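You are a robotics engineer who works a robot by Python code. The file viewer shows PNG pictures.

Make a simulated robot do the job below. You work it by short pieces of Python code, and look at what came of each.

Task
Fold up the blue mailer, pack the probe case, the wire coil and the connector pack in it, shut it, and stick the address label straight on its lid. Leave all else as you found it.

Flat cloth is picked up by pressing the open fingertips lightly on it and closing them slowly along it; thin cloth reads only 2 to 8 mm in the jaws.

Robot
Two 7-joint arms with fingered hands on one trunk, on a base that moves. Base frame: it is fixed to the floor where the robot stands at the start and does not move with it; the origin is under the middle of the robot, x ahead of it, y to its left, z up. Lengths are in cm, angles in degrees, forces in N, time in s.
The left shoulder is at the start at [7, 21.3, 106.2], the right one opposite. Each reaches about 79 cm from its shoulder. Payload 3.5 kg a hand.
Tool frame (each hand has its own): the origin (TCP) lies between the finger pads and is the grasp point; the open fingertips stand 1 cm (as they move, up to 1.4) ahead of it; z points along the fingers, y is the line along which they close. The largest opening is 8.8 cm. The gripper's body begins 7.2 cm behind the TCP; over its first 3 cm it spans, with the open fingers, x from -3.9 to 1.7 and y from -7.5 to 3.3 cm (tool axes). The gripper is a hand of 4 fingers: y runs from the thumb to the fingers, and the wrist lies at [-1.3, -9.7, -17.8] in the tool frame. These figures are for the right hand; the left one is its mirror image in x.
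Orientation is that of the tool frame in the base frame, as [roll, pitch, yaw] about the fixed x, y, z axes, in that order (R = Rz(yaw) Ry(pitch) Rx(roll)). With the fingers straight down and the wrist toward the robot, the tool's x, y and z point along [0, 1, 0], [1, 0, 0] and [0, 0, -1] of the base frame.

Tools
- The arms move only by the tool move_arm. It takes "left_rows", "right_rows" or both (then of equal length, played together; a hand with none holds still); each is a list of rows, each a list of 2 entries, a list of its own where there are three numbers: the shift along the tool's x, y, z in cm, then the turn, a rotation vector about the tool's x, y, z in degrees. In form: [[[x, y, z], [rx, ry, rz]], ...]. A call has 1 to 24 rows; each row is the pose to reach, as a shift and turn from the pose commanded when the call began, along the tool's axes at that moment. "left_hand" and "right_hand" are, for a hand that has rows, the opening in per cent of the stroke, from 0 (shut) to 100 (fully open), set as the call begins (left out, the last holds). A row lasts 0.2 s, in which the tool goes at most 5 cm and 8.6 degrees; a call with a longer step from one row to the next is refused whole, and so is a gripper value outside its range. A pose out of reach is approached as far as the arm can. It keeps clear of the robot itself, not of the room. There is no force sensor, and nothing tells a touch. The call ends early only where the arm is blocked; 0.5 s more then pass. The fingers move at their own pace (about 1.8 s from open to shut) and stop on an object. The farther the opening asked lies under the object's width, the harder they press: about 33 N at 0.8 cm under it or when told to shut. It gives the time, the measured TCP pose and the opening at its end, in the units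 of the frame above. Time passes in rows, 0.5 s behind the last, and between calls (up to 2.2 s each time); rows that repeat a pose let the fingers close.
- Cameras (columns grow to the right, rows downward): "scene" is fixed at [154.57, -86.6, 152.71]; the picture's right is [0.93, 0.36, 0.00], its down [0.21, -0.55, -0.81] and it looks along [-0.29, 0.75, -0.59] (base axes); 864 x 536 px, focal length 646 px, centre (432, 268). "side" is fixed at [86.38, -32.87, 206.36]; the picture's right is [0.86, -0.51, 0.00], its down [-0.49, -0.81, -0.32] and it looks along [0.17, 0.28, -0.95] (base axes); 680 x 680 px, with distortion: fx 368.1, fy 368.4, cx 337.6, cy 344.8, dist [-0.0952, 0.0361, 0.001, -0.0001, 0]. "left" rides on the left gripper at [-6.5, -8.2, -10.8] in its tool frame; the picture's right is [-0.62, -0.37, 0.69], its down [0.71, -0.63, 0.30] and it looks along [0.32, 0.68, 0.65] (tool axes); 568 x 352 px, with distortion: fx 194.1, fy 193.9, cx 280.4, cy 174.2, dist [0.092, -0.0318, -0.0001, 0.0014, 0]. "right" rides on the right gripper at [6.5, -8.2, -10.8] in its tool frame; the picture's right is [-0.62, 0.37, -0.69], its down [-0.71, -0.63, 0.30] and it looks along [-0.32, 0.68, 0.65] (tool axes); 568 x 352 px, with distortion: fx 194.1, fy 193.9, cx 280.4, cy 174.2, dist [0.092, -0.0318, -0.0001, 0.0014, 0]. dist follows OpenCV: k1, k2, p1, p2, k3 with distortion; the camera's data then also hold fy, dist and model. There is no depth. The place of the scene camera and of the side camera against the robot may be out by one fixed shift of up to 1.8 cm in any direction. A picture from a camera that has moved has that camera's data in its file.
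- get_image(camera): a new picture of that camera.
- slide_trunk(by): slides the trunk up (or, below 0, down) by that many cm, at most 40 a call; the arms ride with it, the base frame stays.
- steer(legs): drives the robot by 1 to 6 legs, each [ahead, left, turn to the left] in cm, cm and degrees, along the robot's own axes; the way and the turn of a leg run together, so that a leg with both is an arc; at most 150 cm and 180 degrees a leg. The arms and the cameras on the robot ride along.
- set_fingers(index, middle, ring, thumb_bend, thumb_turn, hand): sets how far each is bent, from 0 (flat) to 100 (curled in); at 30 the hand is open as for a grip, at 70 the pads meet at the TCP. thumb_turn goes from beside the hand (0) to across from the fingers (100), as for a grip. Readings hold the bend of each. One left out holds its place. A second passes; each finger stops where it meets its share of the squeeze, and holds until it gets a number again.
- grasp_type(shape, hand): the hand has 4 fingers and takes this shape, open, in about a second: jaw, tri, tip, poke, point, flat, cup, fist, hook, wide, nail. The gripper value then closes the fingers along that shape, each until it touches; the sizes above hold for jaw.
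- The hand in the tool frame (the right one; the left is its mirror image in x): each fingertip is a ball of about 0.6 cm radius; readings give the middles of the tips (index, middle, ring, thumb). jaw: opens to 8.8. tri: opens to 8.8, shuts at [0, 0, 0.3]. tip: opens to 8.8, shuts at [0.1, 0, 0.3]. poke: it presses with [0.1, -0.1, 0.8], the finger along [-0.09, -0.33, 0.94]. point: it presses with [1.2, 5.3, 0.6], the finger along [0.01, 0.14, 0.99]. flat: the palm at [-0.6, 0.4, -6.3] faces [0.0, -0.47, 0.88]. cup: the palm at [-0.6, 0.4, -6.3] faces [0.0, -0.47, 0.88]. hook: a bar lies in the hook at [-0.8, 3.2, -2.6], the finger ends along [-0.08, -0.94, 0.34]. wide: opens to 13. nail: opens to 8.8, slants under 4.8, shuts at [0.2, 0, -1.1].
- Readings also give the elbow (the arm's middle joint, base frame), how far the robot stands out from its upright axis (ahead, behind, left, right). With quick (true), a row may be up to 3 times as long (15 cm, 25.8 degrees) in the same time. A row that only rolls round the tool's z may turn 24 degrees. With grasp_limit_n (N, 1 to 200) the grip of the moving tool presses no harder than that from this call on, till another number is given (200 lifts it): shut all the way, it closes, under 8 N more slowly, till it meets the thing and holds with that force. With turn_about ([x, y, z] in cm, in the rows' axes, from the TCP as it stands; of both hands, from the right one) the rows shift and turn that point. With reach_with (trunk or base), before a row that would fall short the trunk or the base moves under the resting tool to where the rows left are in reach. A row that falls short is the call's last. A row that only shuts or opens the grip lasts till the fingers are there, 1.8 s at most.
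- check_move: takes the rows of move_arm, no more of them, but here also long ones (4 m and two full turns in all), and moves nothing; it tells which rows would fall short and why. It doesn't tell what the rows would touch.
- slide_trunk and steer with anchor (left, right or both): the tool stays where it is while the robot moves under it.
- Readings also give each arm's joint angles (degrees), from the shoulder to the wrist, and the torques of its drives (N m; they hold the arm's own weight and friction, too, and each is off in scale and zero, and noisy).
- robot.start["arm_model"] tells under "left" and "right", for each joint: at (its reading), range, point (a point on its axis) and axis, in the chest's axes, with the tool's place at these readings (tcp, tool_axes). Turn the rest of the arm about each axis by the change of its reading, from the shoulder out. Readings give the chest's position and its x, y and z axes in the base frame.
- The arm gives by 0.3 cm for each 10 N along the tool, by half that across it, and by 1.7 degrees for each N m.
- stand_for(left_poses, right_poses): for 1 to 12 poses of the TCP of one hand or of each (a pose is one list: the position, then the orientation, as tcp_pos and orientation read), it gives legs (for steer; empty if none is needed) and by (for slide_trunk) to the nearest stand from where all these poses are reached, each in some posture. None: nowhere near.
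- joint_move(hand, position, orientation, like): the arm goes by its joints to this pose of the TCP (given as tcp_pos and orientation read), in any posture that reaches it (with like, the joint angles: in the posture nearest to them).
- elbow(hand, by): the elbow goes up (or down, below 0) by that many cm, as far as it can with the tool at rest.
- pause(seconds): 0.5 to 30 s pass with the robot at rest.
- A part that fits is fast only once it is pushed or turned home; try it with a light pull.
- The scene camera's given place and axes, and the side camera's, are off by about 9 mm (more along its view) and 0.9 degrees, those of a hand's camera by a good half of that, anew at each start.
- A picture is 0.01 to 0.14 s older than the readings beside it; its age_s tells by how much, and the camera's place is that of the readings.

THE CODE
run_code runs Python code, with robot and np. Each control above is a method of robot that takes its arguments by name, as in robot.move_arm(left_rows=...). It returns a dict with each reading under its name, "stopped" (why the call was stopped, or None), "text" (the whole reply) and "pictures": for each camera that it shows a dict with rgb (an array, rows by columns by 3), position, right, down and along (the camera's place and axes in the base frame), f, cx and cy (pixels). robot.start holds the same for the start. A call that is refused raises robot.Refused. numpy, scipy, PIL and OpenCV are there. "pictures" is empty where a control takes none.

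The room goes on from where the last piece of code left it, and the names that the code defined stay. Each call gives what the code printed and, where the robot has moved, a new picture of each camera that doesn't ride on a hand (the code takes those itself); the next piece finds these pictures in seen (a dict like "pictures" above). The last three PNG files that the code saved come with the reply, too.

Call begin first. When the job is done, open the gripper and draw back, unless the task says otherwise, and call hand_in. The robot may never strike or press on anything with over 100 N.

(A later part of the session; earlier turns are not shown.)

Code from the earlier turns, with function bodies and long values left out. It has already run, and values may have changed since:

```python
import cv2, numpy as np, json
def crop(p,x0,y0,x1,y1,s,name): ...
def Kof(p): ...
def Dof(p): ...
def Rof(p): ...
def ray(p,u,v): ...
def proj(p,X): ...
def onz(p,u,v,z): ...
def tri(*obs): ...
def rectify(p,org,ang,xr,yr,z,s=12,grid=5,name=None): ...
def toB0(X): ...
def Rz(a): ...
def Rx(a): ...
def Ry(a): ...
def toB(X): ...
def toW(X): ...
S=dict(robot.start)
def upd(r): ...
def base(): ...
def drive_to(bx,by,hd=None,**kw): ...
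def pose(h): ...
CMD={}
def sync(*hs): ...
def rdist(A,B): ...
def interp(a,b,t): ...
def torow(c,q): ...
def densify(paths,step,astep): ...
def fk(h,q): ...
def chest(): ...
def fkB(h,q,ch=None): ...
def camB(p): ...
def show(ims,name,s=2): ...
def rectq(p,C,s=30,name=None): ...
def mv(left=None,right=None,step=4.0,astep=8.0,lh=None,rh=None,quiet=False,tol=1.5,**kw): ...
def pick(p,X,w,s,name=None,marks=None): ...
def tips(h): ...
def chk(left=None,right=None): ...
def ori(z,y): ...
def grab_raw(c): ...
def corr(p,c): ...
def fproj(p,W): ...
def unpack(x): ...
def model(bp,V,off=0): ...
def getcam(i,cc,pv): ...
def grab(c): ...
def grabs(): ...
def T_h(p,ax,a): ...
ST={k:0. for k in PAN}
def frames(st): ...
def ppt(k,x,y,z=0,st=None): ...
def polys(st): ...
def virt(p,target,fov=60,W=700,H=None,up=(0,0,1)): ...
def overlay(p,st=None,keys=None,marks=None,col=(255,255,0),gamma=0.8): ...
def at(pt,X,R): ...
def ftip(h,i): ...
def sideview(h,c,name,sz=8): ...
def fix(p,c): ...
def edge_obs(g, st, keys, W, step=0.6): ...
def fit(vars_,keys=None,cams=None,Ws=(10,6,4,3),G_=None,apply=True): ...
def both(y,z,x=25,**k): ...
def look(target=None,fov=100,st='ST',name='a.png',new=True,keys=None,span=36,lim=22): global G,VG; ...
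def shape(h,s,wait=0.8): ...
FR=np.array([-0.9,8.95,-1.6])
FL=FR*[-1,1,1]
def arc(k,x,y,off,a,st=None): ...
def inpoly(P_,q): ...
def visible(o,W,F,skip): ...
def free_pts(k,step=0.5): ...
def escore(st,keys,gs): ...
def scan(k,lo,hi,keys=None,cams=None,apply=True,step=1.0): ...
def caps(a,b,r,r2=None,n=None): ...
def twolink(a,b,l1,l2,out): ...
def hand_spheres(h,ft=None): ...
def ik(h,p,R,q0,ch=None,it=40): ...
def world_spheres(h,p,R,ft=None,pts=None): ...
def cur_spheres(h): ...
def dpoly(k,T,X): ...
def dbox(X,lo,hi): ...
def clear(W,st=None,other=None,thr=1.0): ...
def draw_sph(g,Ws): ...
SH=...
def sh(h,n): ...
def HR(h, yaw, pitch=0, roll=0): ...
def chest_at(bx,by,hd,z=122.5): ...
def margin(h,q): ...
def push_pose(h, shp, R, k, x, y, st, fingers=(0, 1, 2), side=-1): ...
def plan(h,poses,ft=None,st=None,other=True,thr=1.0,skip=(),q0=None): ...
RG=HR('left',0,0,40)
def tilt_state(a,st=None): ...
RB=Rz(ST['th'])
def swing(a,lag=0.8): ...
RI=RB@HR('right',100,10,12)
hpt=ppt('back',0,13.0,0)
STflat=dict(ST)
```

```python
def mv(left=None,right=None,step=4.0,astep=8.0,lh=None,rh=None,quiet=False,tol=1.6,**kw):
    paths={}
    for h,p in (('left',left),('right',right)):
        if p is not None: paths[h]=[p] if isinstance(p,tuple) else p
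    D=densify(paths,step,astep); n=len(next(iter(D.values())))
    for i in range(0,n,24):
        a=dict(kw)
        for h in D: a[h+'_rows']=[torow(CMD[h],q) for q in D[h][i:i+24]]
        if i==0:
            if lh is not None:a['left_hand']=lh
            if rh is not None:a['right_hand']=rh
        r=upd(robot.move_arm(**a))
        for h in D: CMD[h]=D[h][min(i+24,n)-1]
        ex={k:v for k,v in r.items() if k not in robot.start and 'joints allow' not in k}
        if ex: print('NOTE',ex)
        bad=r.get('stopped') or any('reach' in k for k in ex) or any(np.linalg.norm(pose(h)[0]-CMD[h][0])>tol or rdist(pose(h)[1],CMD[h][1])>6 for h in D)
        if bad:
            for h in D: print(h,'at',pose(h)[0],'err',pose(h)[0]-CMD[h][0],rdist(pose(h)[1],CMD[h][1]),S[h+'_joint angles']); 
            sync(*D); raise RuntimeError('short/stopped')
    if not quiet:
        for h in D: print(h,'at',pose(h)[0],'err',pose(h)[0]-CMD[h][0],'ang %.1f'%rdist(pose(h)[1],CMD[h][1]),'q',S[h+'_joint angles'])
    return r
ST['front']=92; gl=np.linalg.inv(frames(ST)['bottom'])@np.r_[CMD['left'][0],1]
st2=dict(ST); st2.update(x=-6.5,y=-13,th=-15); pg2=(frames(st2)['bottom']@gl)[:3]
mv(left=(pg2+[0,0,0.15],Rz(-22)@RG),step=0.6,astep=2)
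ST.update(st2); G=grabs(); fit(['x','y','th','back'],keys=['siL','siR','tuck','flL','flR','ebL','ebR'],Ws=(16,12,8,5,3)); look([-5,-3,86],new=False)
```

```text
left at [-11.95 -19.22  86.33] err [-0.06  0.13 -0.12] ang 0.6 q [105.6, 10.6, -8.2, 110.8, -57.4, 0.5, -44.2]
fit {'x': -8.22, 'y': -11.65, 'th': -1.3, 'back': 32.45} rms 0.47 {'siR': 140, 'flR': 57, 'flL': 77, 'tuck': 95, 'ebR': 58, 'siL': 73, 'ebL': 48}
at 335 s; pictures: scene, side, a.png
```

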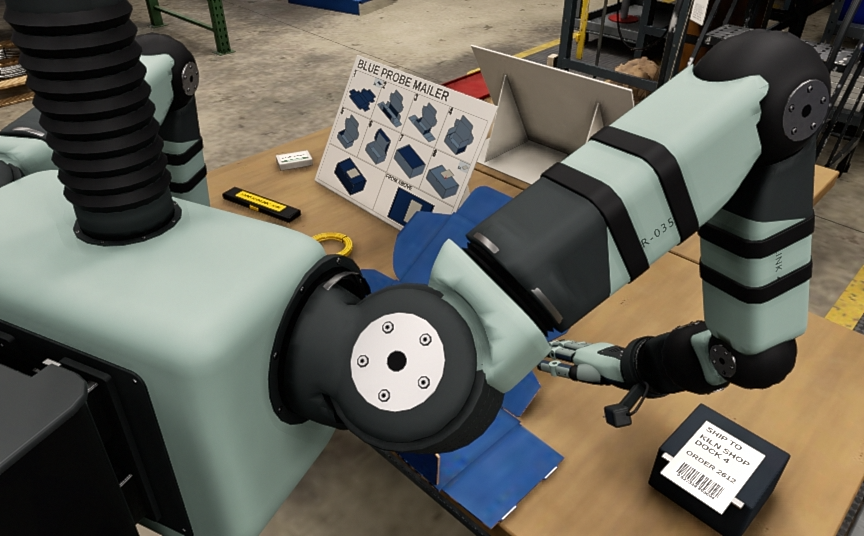

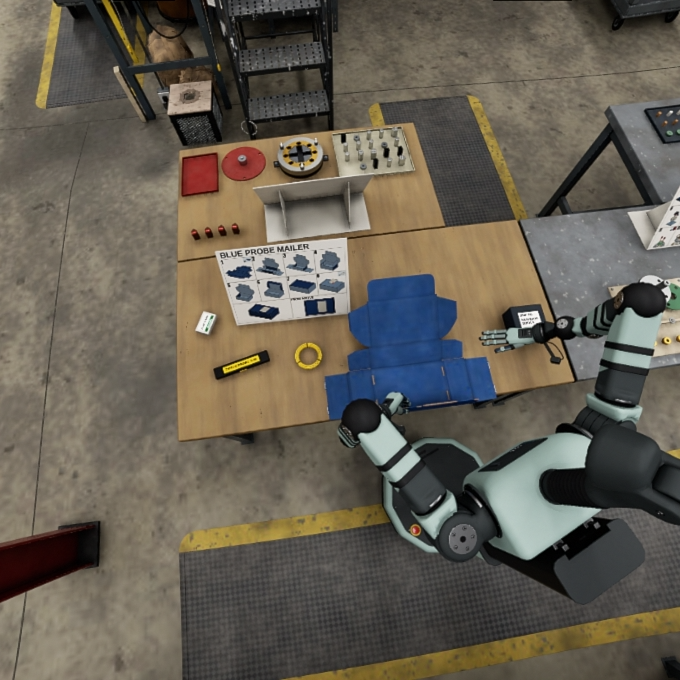

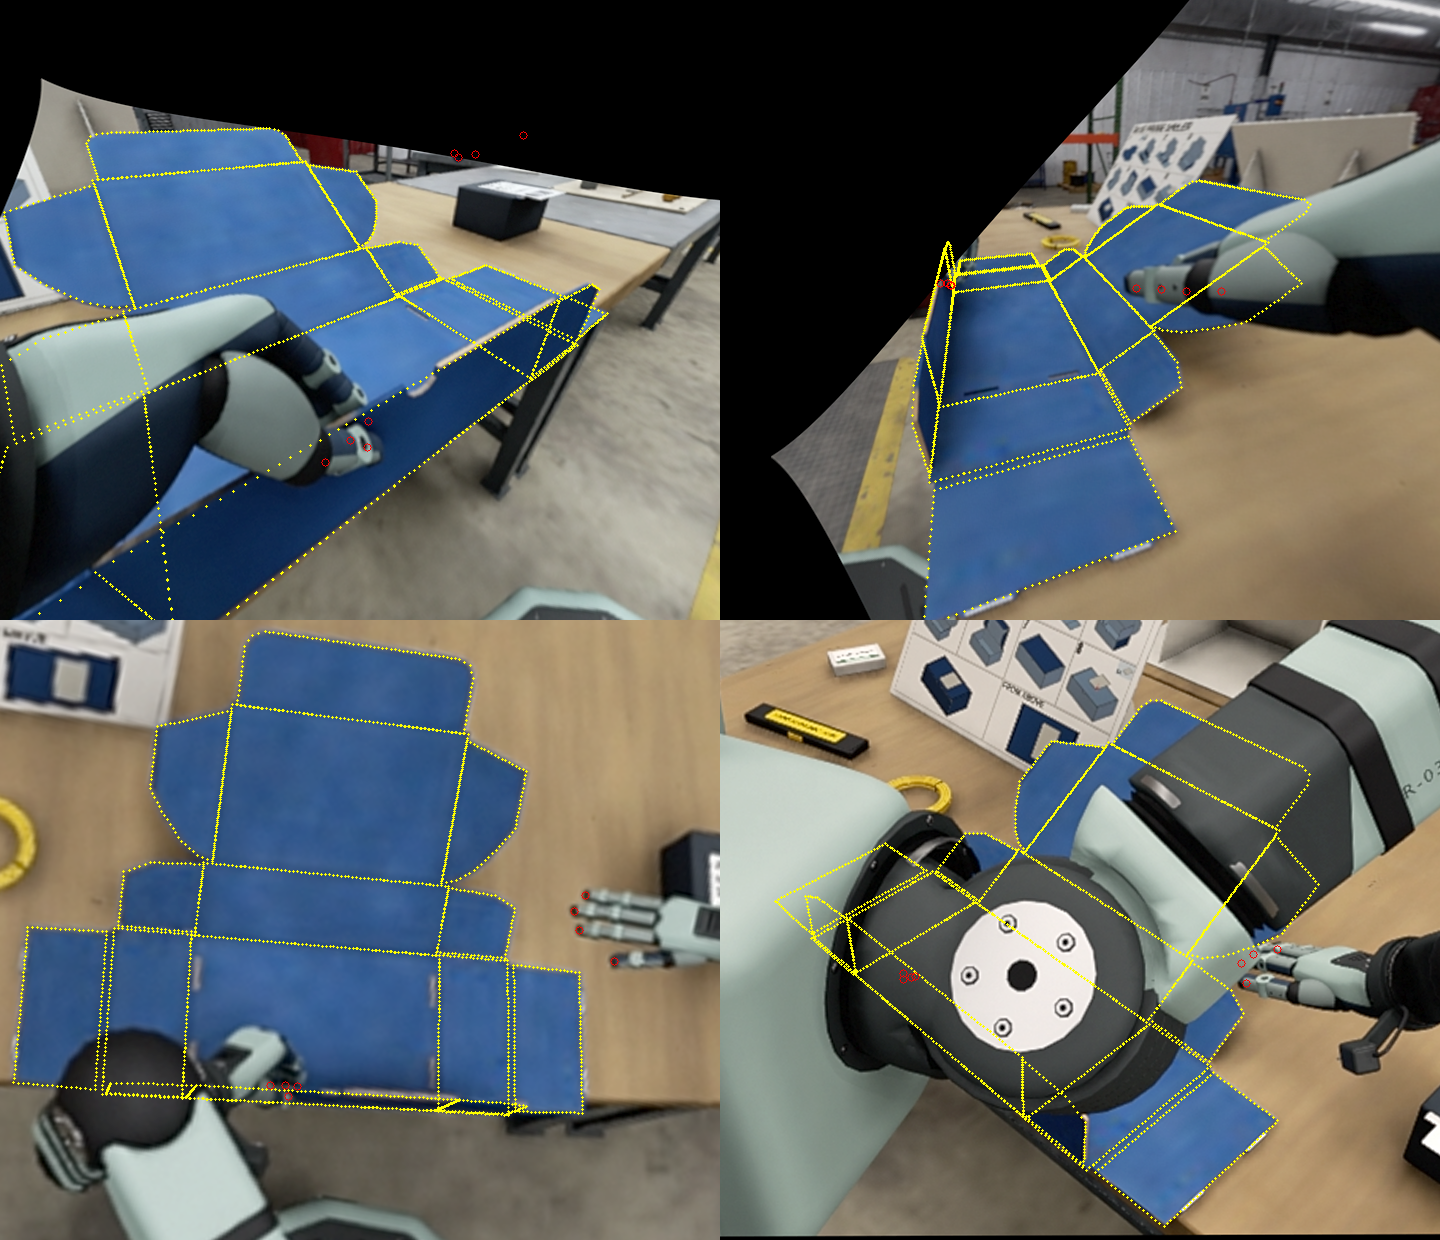

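```python
mv(left=(None,Rz(-3)@RG),astep=4,quiet=True)
mv(left=[(None,None)]*3,lh=45,quiet=True)
mv(left=(CMD['left'][0]+[-4,0,8],None),step=2)
G=grabs(); fit(['x','y','th','back'],keys=['siL','siR','tuck','flL','flR','ebL','ebR']); scan('front',70,120,keys=['front','efR','efL']); RB=Rz(ST['th'])
for bs in ((8.3,-53.7,109.5,122),(12,-50,118,120),(12,-48,122,118)):
    ch=chest_at(*bs); print('base',bs)
    R=RB@HR('left',80,13); p,_=at(sh('left','flat')[1],ppt('bottom',-5.5,0,0.45),R)
    q,e,pts=ik('left',p,R,[100,20,0,90,-30,0,-70],ch); print('  L',round(e,1),round(margin('left',q)),q.round())
    for shp,o in (('claw',(100,15,55)),('claw',(110,15,50)),('claw',(85,0,80)),('flat',(110,15,50))):
        R=RB@HR('right',*o); q=np.array([80,30,40,60,-20,-60,-60.]); ms=[]
        for a in (60,100,134):
            s=dict(ST);s['back']=a; p,_=push_pose('right',sh('right',shp),R,'back',0,14.6,s)
            q,e,pts=ik('right',p,R,q,ch); c=[c for c in clear(world_spheres('right',p,R,sh('right',shp),pts),s,thr=0.5) if not(c[1] in('index','middle','ring') and c[2] in('back','lid'))]
            ms.append((round(margin('right',q)) if e<0.2 else -1,c[:1]))
        print('  R',shp,o,ms,q.round())
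    R=RB@HR('right',85,22,0); q=np.array([95,33,0,80,-45,-9,-71.]); ms=[]
    for a,l in ((33,0),(60,10),(80,18),(100,20)):
        s=dict(ST);s.update(back=a,lid=l,flR=l); p,_=at(FR,ppt('flR',15.5,25.5,-1.6,s),R)
        q,e,pts=ik('right',p,R,q,ch); c=[c for c in clear(world_spheres('right',p,R,sh('right','flat'),pts),s,thr=0.5) if not(c[1] in('index','middle','ring') and c[2] in('flR',))]
        ms.append((round(margin('right',q)) if e<0.2 else -1,c[:1]))
    print('  lift',ms)
```

```text
left at [-15.95 -19.32  94.42] err [-0.06  0.03 -0.03] ang 0.5 q [123.0, 17.9, -15.9, 129.4, -57.6, 8.3, -41.7]
fit {'x': -8.34, 'y': -11.82, 'th': -0.31, 'back': 33.31} rms 0.40 {'siL': 77, 'siR': 141, 'flR': 70, 'flL': 67, 'tuck': 122, 'ebR': 59, 'ebL': 50}
scan front [(89.0, 192), (92.0, 164), (83.0, 137)] med 94
base (8.3, -53.7, 109.5, 122)
  L 0.0 30 [ 85.  18.   3.  63. -54. -36. -91.]
  R claw (100, 15, 55) [(-1, [(-4.0, 'fore', 'flR')]), (-1, [(-1.3, 'fore', 'flR')]), (-1, [])] [  63.    1.   58.    8.    0. -101.  -74.]
  R claw (110, 15, 50) [(-1, [(-3.3, 'fore', 'flR')]), (-1, [(-0.7, 'fore', 'flR')]), (-1, [])] [ 70.   5.  52.  24.   0. -96. -80.]
  R claw (85, 0, 80) [(-1, [(-2.5, 'fore', 'flR')]), (-1, [(-1.0, 'fore', 'flR')]), (22, [])] [ 64.  12.  67.  28.  -1. -93. -44.]
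  R flat (110, 15, 50) [(-1, [(-4.1, 'fore', 'flR')]), (-1, [(-1.2, 'fore', 'flR')]), (-1, [])] [ 68.   8.  50.  24.  -0. -97. -84.]
  lift [(23, []), (21, []), (19, []), (18, [])]
base (12, -50, 118, 120)
  L 0.0 30 [ 87.  15.   5.  61. -54. -42. -91.]
  R claw (100, 15, 55) [(-1, [(-3.0, 'fore', 'flR')]), (29, []), (42, [])] [ 75.  27.  58.  58.  -1. -73. -73.]
  R claw (110, 15, 50) [(-1, [(-2.7, 'fore', 'flR')]), (13, []), (35, [])] [ 77.  20.  53.  50.   0. -80. -78.]
  R claw (85, 0, 80) [(-1, [(-2.1, 'fore', 'flR')]), (33, []), (43, [])] [ 68.  32.  68.  63.  -0. -72. -44.]
  R flat (110, 15, 50) [(-1, [(-3.1, 'fore', 'flR')]), (17, []), (35, [])] [ 76.  24.  50.  53.  -1. -80. -82.]
  lift [(24, []), (25, []), (16, []), (5, [])]
base (12, -48, 122, 118)
  L 0.0 31 [ 92.  12.   3.  67. -53. -42. -93.]
  R claw (100, 15, 55) [(25, [(-0.5, 'fore', 'flR')]), (41, []), (51, [])] [ 82.  33.  42.  72. -29. -64. -53.]
  R claw (110, 15, 50) [(9, [(-3.2, 'fore', 'flR')]), (33, []), (44, [])] [ 83.  31.  53.  68.   4. -71. -80.]
  R claw (85, 0, 80) [(27, []), (42, []), (51, [])] [ 73.  42.  60.  78. -13. -64. -36.]
  R flat (110, 15, 50) [(10, [(-3.1, 'fore', 'flR')]), (23, []), (2, [])] [ 73.  23.  27.  44. -82. -68. -17.]
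  lift [(23, []), (22, []), (8, []), (-1, [])]
at 340 s; pictures: scene, side
```

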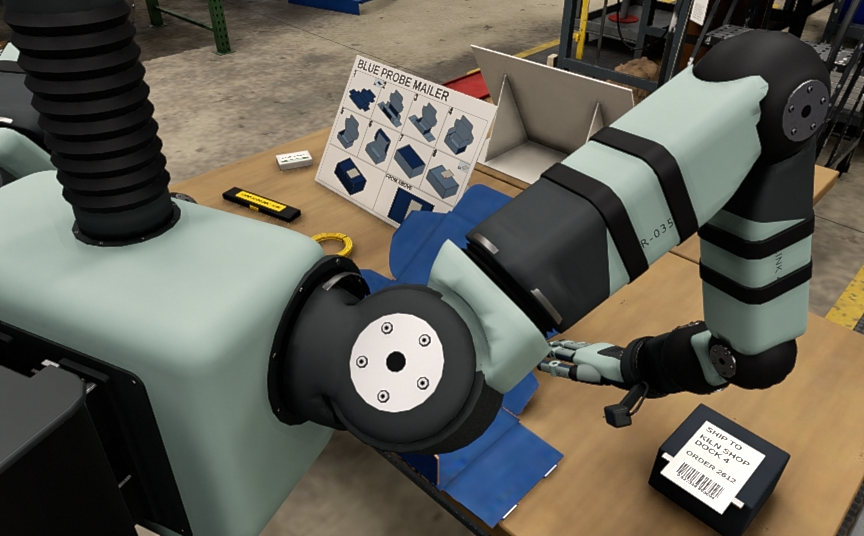

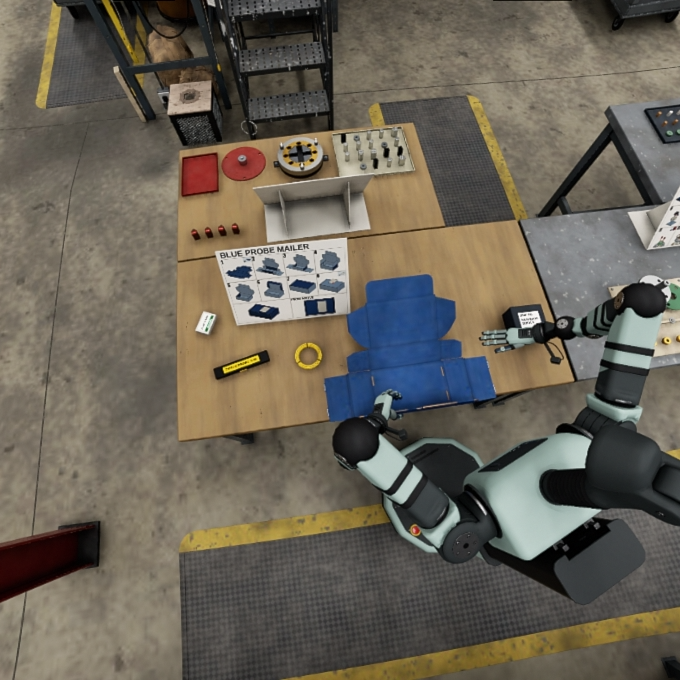

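```python
ST['front']=90
shape('left','flat')
RHL=RB@HR('left',80,13); hl=ppt('bottom',-5.5,0.5,0)
pathL=[at(FL,hl+[-4,0,12],RB@HR('left',60,5,10)),at(FL,hl+[-2,0,8],RHL),at(FL,hl+[0,0,1.5],RHL)]
plan('left',pathL,sh('left','flat'))
pathR=[at(FR,ppt('flR',22,25.5,1),RB@HR('right',80,10)),at(FR,ppt('flR',20.5,25.5,-2.3),RB@HR('right',85,10)),at(FR,ppt('flR',15.5,25.5,-2.2),RB@HR('right',85,20))]
plan('right',pathR,sh('right','flat'),thr=1.5)
```

```text
0 [-24.9  -16.66  90.21] e0.0 m23 [115, 12, -20, 96, -60, -24, -75] []
1 [-23.93 -13.59  84.83] e0.0 m16 [98, 15, -11, 73, -67, -31, -85] []
2 [-21.93 -13.59  78.33] e0.0 m20 [87, 14, -6, 63, -64, -29, -85] [(0.7, 'index', 'bottom'), (0.8, 'middle', 'bottom'), (0.9, 'ring', 'bottom')]
0 [22.02  7.79 87.56] e0.0 m30 [110, 37, -13, 78, -54, -23, -75] []
1 [20.7  10.32 84.79] e0.0 m28 [97, 37, -3, 60, -55, -31, -71] []
2 [15.03 10.36 83.44] e0.0 m25 [85, 37, 11, 52, -59, -30, -69] [(-0.3, 'index', 'flR'), (0.3, 'middle', 'flR'), (0.9, 'thumb', 'flR'), (1.3, 'ring', 'flR')]
at 342 s; pictures: scene, side
```

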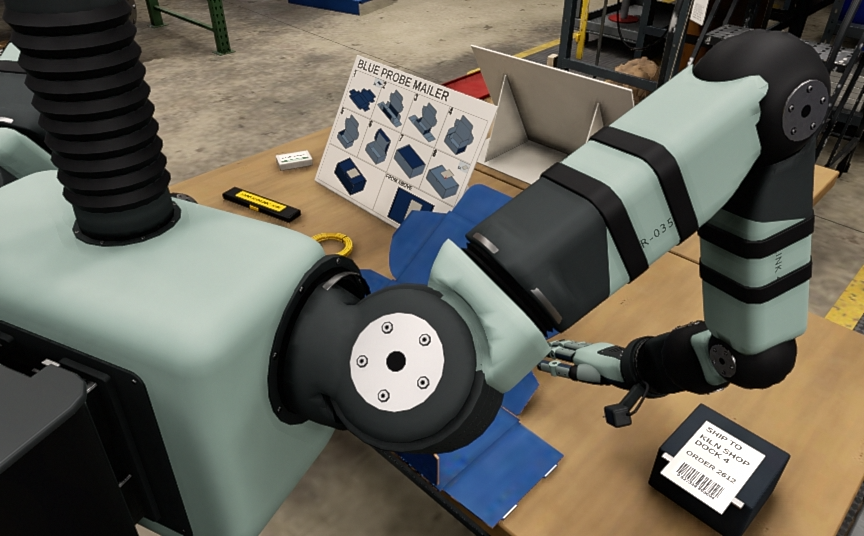

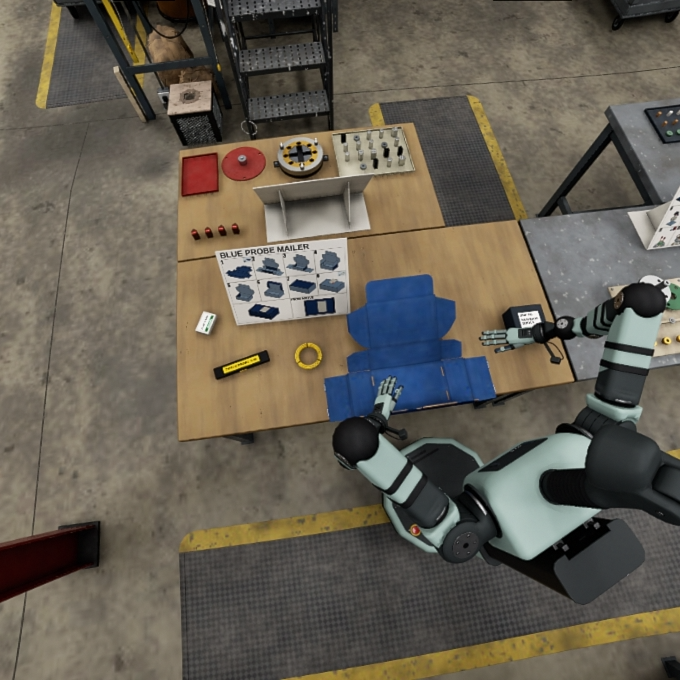

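```python
mv(left=pathL,right=pathR[:1]); mv(left=at(FL,hl+[0,0,-0.9],RHL),step=.8); print(tips('left'))
mv(right=pathR[1:],step=2)
RL_=RB@HR('right',85,20)
def liftp(a):
    s=dict(ST0); e=min(1,(a-33)/38); s.update(back=a,lid=18*e,flR=15*e); return at(FR,ppt('flR',15.3,25.5,-2.1,s),RL_),s
ST0=dict(ST)
mv(right=[liftp(a)[0] for a in range(35,72,3)])
ST.update(liftp(71)[1]); G=grabs(); fit(['x','y','th'],keys=['siL','siR']); scan('back',45,95,keys=['ebR','ebL']); scan('lid',-5,40,keys=['tuck','flL']); scan('flR',-5,45); look([-5,-3,90],new=False)
```

```text
left at [-22.14 -13.59  78.29] err [-0.21  0.   -0.04] ang 0.5 q [88.3, 13.5, -8.6, 64.7, -65.6, -28.4, -84.3]
right at [21.9   7.85 87.47] err [-0.11  0.06 -0.09] ang 0.4 q [111.2, 36.4, -15.1, 79.3, -55.4, -22.7, -74.4]
left at [-21.79 -13.44  76.4 ] err [0.14 0.15 0.47] ang 2.3 q [81.9, 15.5, -4.3, 56.4, -66.7, -31.1, -82.1]
[[-14.35 -13.15  80.82]
 [-13.72 -11.18  80.65]
 [-14.96  -9.38  80.63]
 [-17.81 -16.14  81.42]]
right at [14.87 10.24 83.29] err [-0.16 -0.12 -0.15] ang 1.0 q [86.1, 38.2, 13.3, 53.3, -57.6, -32.5, -69.9]
right at [15.11 -1.5  92.77] err [-0.09  0.01  0.07] ang 0.4 q [123.1, 31.5, -21.8, 108.1, -61.6, -14.3, -89.3]
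fit {'x': -8.3, 'y': -11.9, 'th': -0.69} rms 0.57 {'siL': 48, 'siR': 82}
scan back [(80.0, 86), (95.0, 27), (50.0, 17)] med 27
scan lid [(5.0, 226), (23.0, 33), (33.0, 26)] med 24
scan flR [(9.0, 56), (44.0, 3)] med 14
at 351 s; pictures: scene, side, a.png
```

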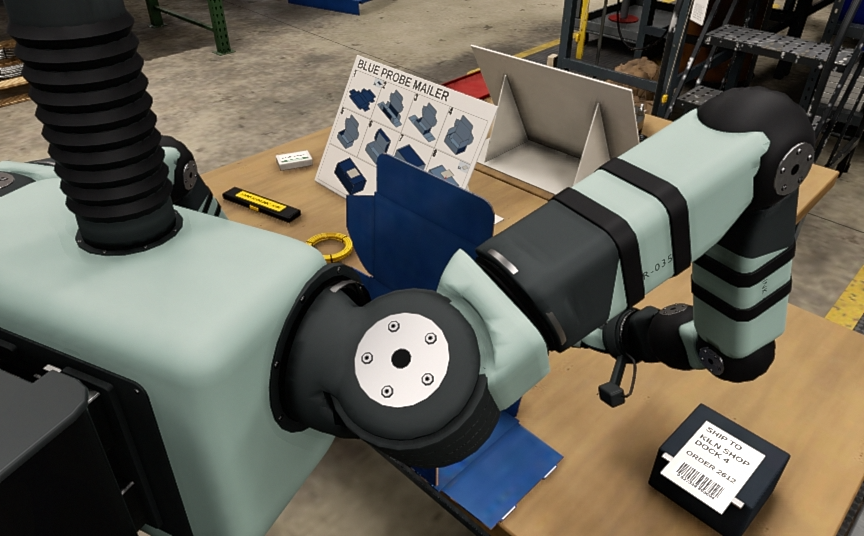

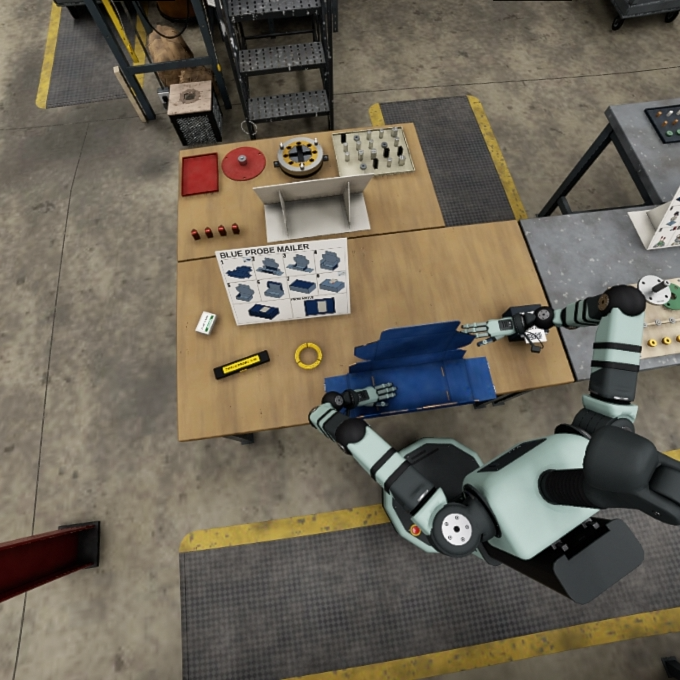

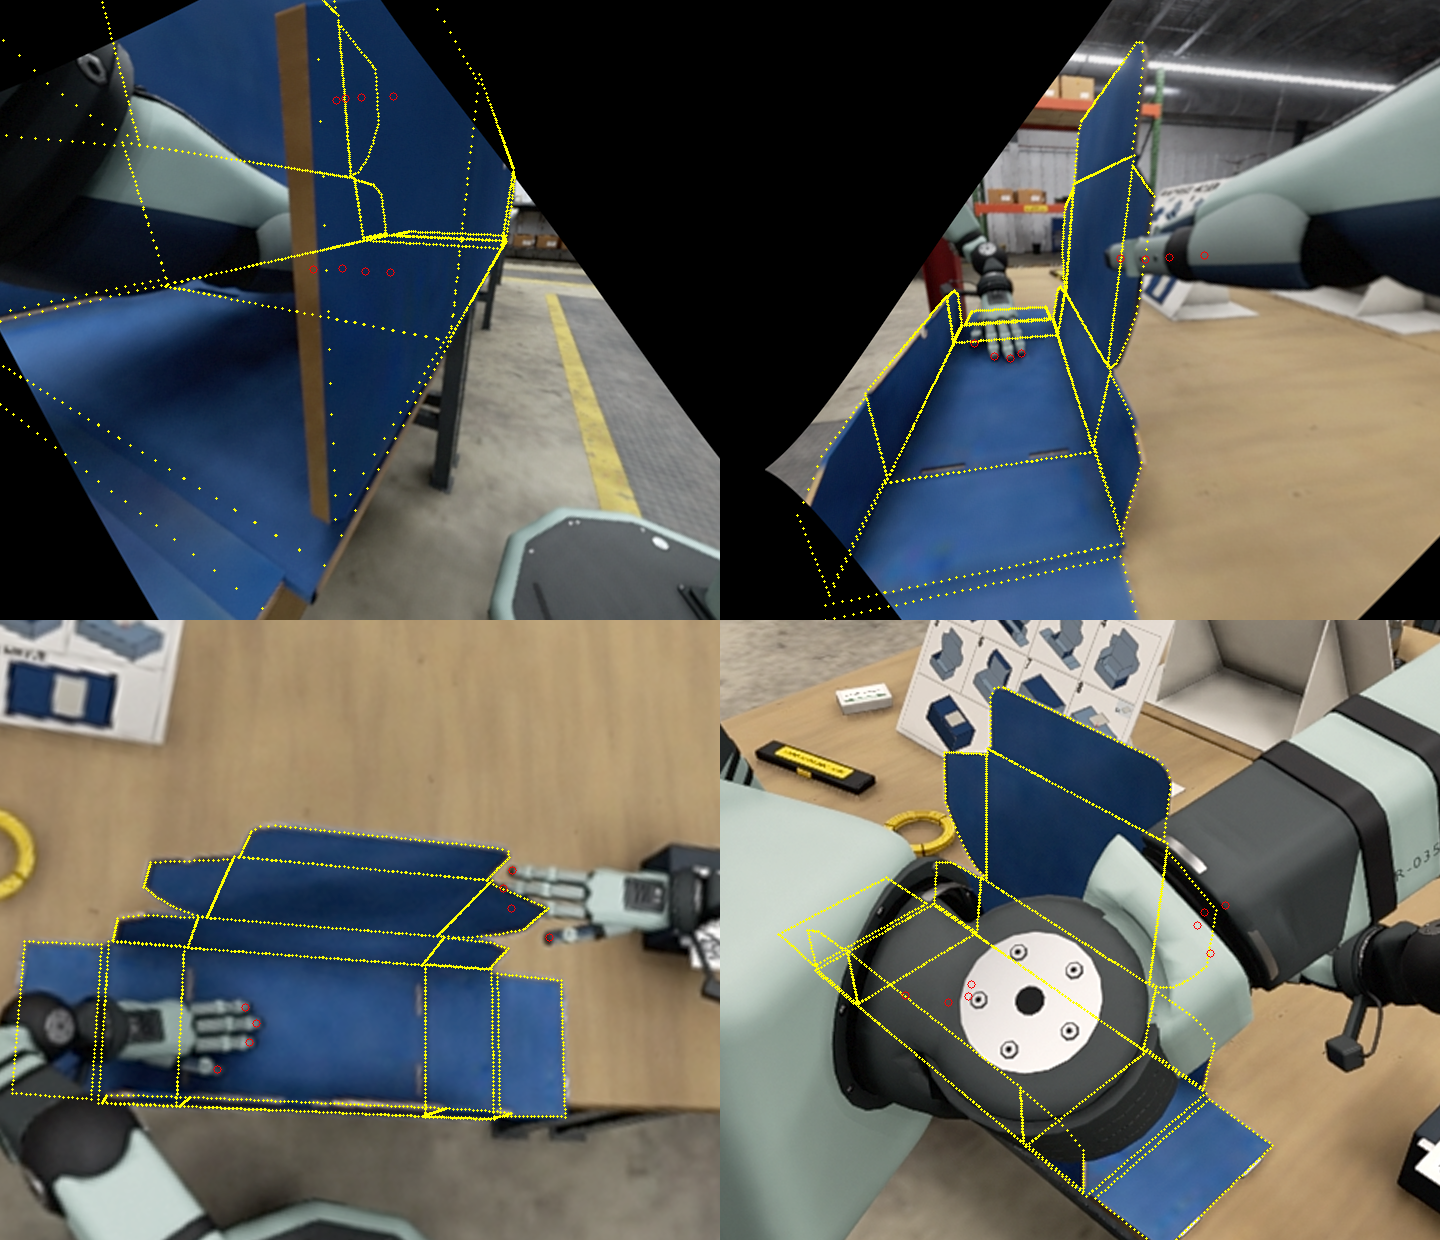

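```python
ST0=dict(ST)
def liftp(a,o=(85,20,0)):
    s=dict(ST0); s.update(back=a,lid=6,flR=10); return at(FR,ppt('flR',15.3,25.5,-2.1,s),RB@HR('right',*o)),s
print(CMD['right'][0],liftp(80)[0][0])
A=(90,105,120,131)
plan('right',[liftp(a)[0] for a in A],st=[liftp(a)[1] for a in A])
print(clear(cur_spheres('left'),liftp(131)[1]))
chk(right=[liftp(a)[0] for a in A])
```

```text
[15.2  -1.51 92.7 ] [15.2  -2.03 92.89]
0 [15.16 -5.04 93.24] e0.0 m21 [125, 30, -25, 117, -62, -12, -96] [(-0.3, 'index', 'flR')]
1 [15.11 -9.56 92.77] e0.0 m17 [125, 31, -28, 126, -63, -9, -105] [(-0.2, 'index', 'flR')]
2 [ 15.06 -13.81  91.14] e0.0 m10 [120, 33, -28, 133, -64, -5, -116] [(0.1, 'index', 'flR'), (0.8, 'thumb', 'flR')]
3 [ 15.02 -16.57  89.28] e0.0 m8 [114, 36, -26, 135, -64, -3, -124] [(0.3, 'index', 'flR'), (0.8, 'thumb', 'flR')]
[(-0.4, 'middle', 'bottom'), (-0.4, 'ring', 'bottom'), (-0.3, 'index', 'bottom'), (0.0, 'middle', 'table'), (-0.0, 'ring', 'table'), (0.1, 'index', 'table'), (0.1, 'thumb', 'bottom'), (0.5, 'thumb', 'table'), (0.7, 'thumb', 'soL')]
every row is in reach
right fingertips at the last pose, as now bent (base frame): [[133.3, -33.4, 93.8], [133.3, -31.3, 93.7], [134.8, -30.0, 94.0], [135.5, -37.4, 94.6]]
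at 351 s; pictures: scene, side
```

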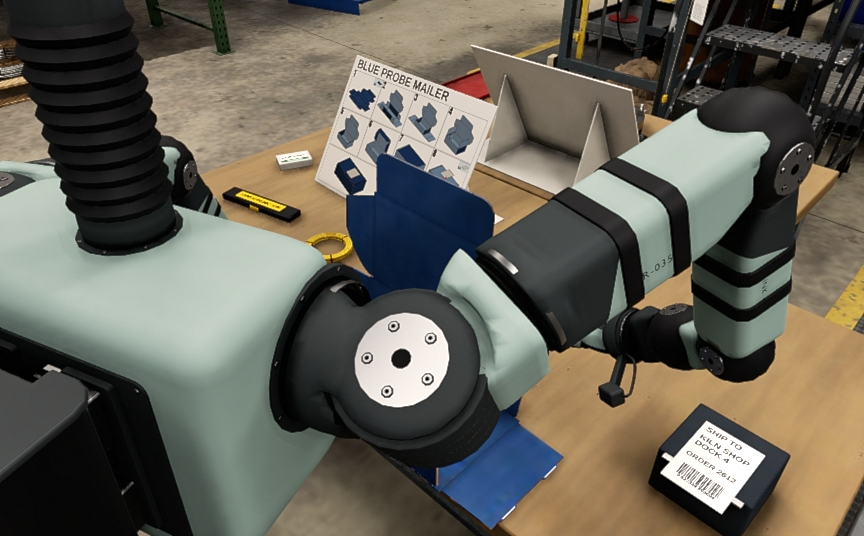

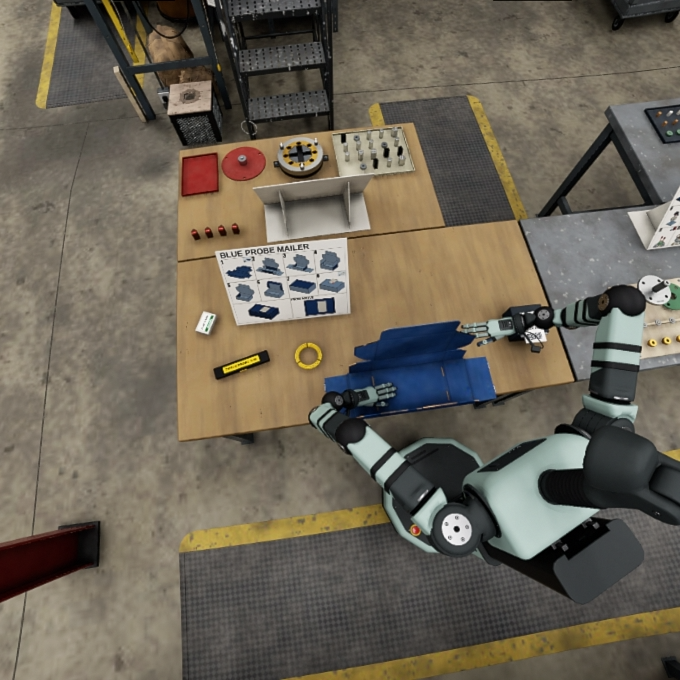

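```python
mv(right=[liftp(a)[0] for a in list(range(83,128,4))+[128,128]])
def meas_back(lo,hi):
    fit(['x','y','th'],keys=['siL','siR']); scan('back',lo,hi,keys=['ebR','ebL']); scan('lid',-8,30,keys=['tuck','flL']); scan('flR',-5,45)
ST.update(liftp(126)[1]); G=grabs(); meas_back(105,145); look([-5,-10,90],new=False,name='b.png')
mv(right=[liftp(a)[0] for a in range(122,68,-6)])
ST.update(back=87,lid=0,flR=0); G=grabs(); meas_back(70,105); look([-5,-3,90],new=False)
```

```text
right at [ 14.59 -15.98  89.7 ] err [-0.45 -0.12 -0.14] ang 0.3 q [115.6, 35.1, -26.8, 135.4, -64.2, -3.1, -122.9]
fit {'x': -8.26, 'y': -11.93, 'th': -0.49} rms 0.60 {'siL': 28, 'siR': 51}
scan back [(127.0, 81), (106.0, 74), (145.0, 47)] med 51
scan lid [(6.0, 120), (-3.0, 36), (0.0, 32)] med 24
scan flR [(8.0, 37), (-5.0, 7), (23.0, 7)] med 6
right at [14.93 -0.22 92.43] err [-0.29  0.04 -0.  ] ang 0.2 q [121.7, 32.1, -19.7, 104.3, -60.7, -15.4, -87.1]
fit {'x': -8.32, 'y': -11.92, 'th': -0.64} rms 0.52 {'siL': 43, 'siR': 80}
scan back [(87.0, 79), (105.0, 42), (98.0, 39)] med 39
scan lid [(0.0, 235), (23.0, 32), (15.0, 31)] med 29
scan flR [(0.0, 60), (14.0, 19), (30.0, 10)] med 14
at 359 s; pictures: scene, side, b.png, a.png
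```

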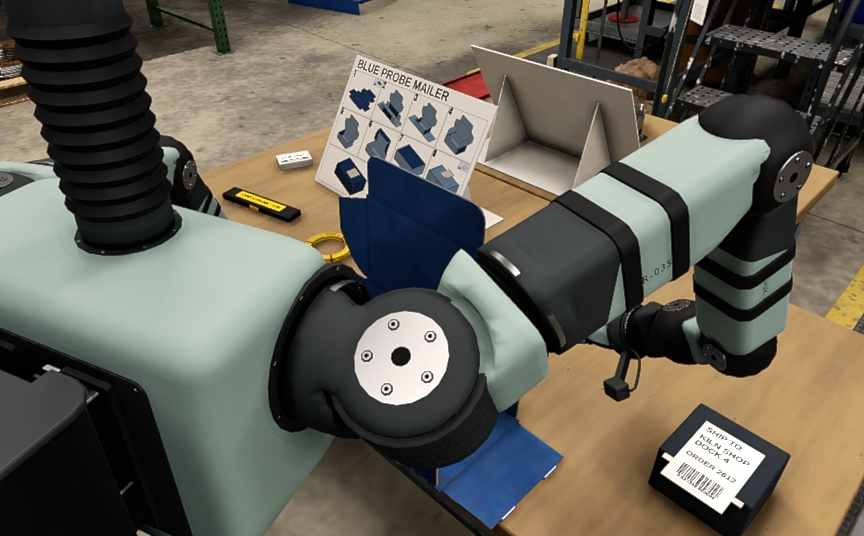

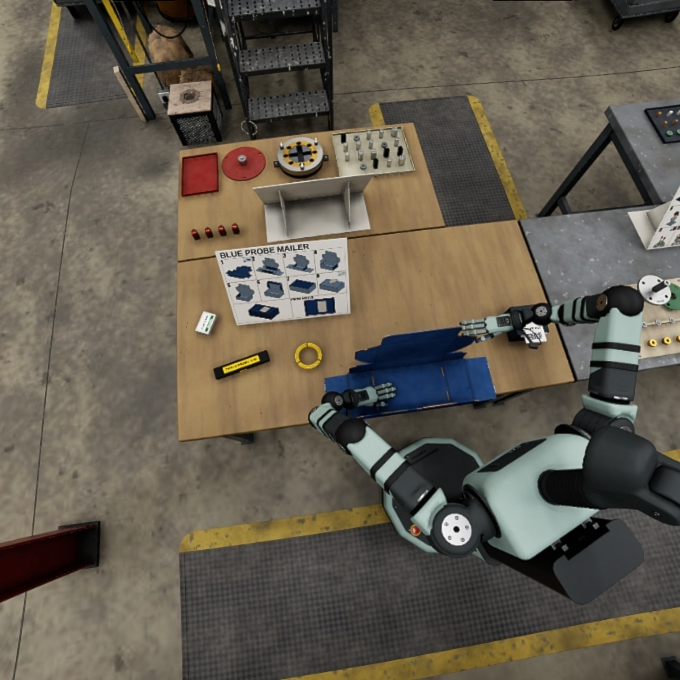

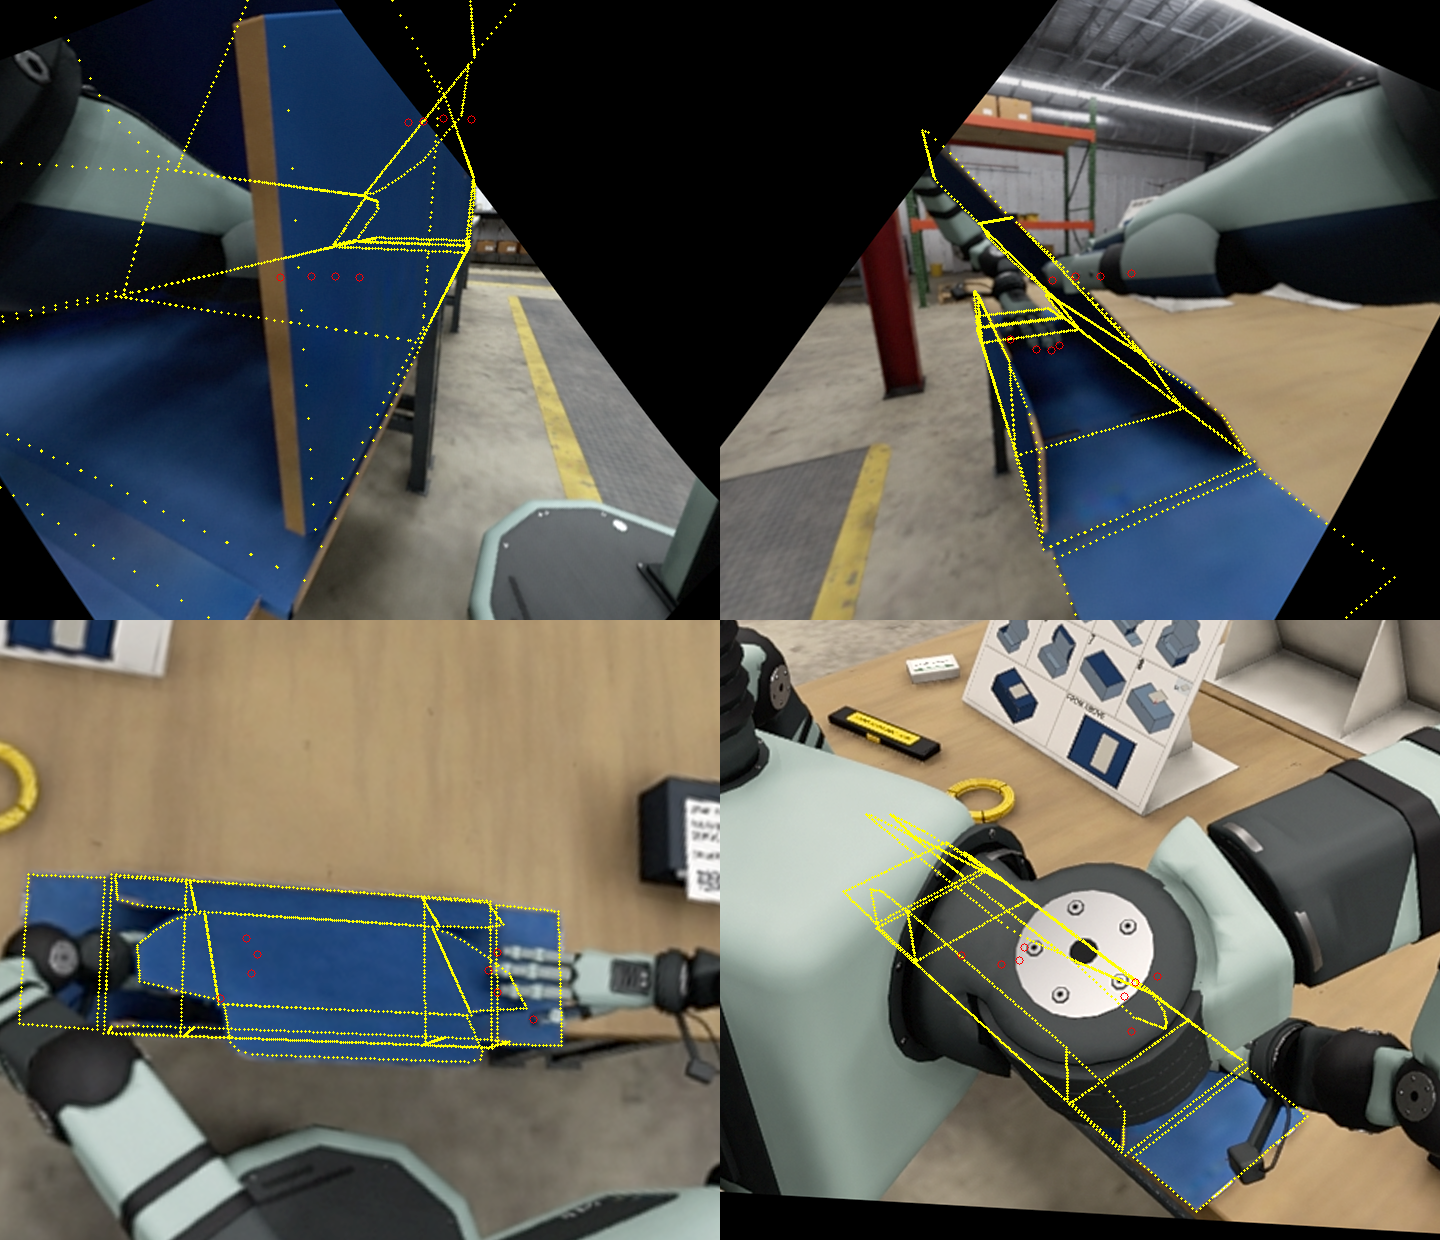

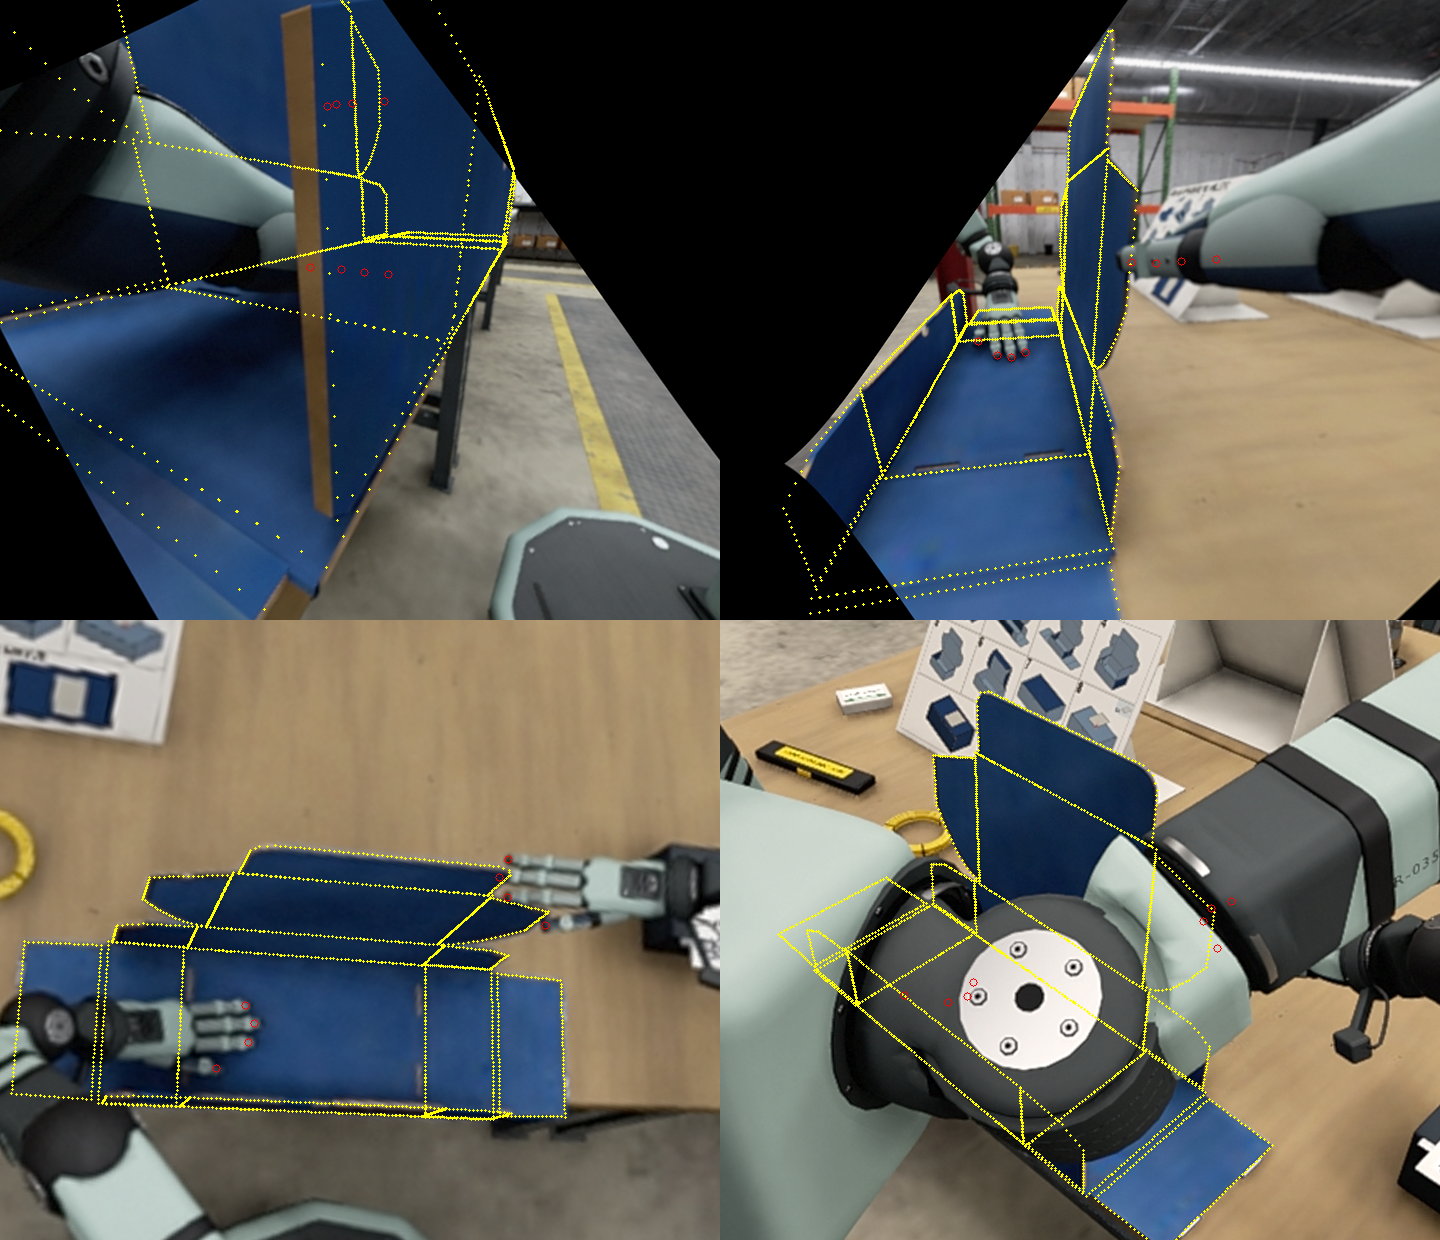

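```python
mv(right=at(FR,[17,-3,96],RB@HR('right',80,8)))
for _ in range(2): upd(robot.set_fingers(middle=100,ring=100,thumb_bend=100,thumb_turn=70,hand='right'))
print(S['right_fingertips'],S['right_bend']); SH['stick']=S['right_fingertips']; IT=ftip('right',0)
ST.update(lid=0,flR=0); RB=Rz(ST['th'])
def earp(h,k,a,o,r=6.0,z=2.8,off=-0.72):
    s=dict(ST); s[k]=a; sg=1 if k[-1]=='R' else -1; y=(8.2+z)*(1 if k[1]=='b' else -1)
    return at(sh(h,'stick')[0],ppt(k,sg*(12.8+r),y,off,s),Rz(ST['th'])@HR(h,*o)),s
ob=lambda a:(100-0.2*a,-8,0); of=lambda a:(55+0.3*a,-8,0)
A=(-12,0,30,60,90,110,132)
plan('right',[earp('right','ebR',a,ob(a))[0] for a in A],st=[earp('right','ebR',max(a,0),ob(a))[1] for a in A])
ST['ebR']=90
plan('right',[earp('right','efR',a,of(a))[0] for a in A],st=[earp('right','efR',max(a,0),of(a))[1] for a in A]);ST['ebR']=0
```

```text
right at [25.12 -5.39 93.09] err [-0.22  0.04 -0.08] ang 0.2 q [132.8, 30.1, -41.9, 118.5, -60.2, -16.2, -96.4]
[[0.93, 8.08, -1.97], [-0.74, -1.33, -4.13], [-1.91, -1.89, -3.75], [1.95, 3.03, -3.01]] [0.0, 95.0, 91.0, 100.0, 82.0]
0 [18.22  0.76 82.27] e0.0 m37 [110, 15, -19, 91, -44, -18, -89] []
1 [18.59 -0.81 82.33] e0.0 m37 [111, 15, -20, 96, -44, -14, -90] [(0.0, 'index', 'ebR')]
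2 [18.31 -4.74 82.49] e0.0 m35 [114, 14, -21, 108, -43, -5, -91] [(0.0, 'index', 'ebR')]
3 [16.45 -8.04 82.62] e0.0 m26 [115, 12, -18, 117, -41, 5, -89] [(0.0, 'index', 'ebR')]
4 [ 13.54 -10.05  82.68] e0.0 m21 [115, 8, -14, 123, -38, 15, -82] [(0.0, 'index', 'ebR')]
5 [ 11.41 -10.49  82.68] e0.0 m20 [115, 6, -10, 124, -35, 19, -75] [(0.0, 'index', 'ebR')]
6 [  9.22 -10.15  82.63] e0.0 m21 [115, 2, -7, 123, -32, 23, -66] [(0.0, 'index', 'ebR')]
0 [ 17.08 -26.8   82.37] e3.7 m2 [74, 31, -4, 142, -82, 50, -133] []
1 [ 17.64 -25.12  82.37] e3.0 m2 [83, 19, -17, 142, -82, 46, -119] [(0.0, 'index', 'efR')]
2 [ 17.78 -20.83  82.37] e0.6 m2 [93, 2, -31, 142, -82, 40, -105] [(0.0, 'index', 'efR')]
3 [ 16.23 -17.09  82.37] e0.0 m7 [99, -8, -34, 136, -75, 34, -91] [(0.0, 'index', 'efR')]
4 [ 13.49 -14.6   82.37] e0.0 m6 [103, -16, -35, 129, -71, 28, -82] [(0.0, 'index', 'efR')]
5 [ 11.38 -13.82  82.37] e0.0 m2 [104, -20, -34, 125, -69, 24, -79] [(0.0, 'index', 'efR')]
6 [  9.15 -13.79  82.37] e0.0 m2 [108, -20, -27, 122, -62, 20, -79] [(0.0, 'index', 'efR'), (0.7, 'ring', 'ebR')]
at 363 s; pictures: scene, side
```

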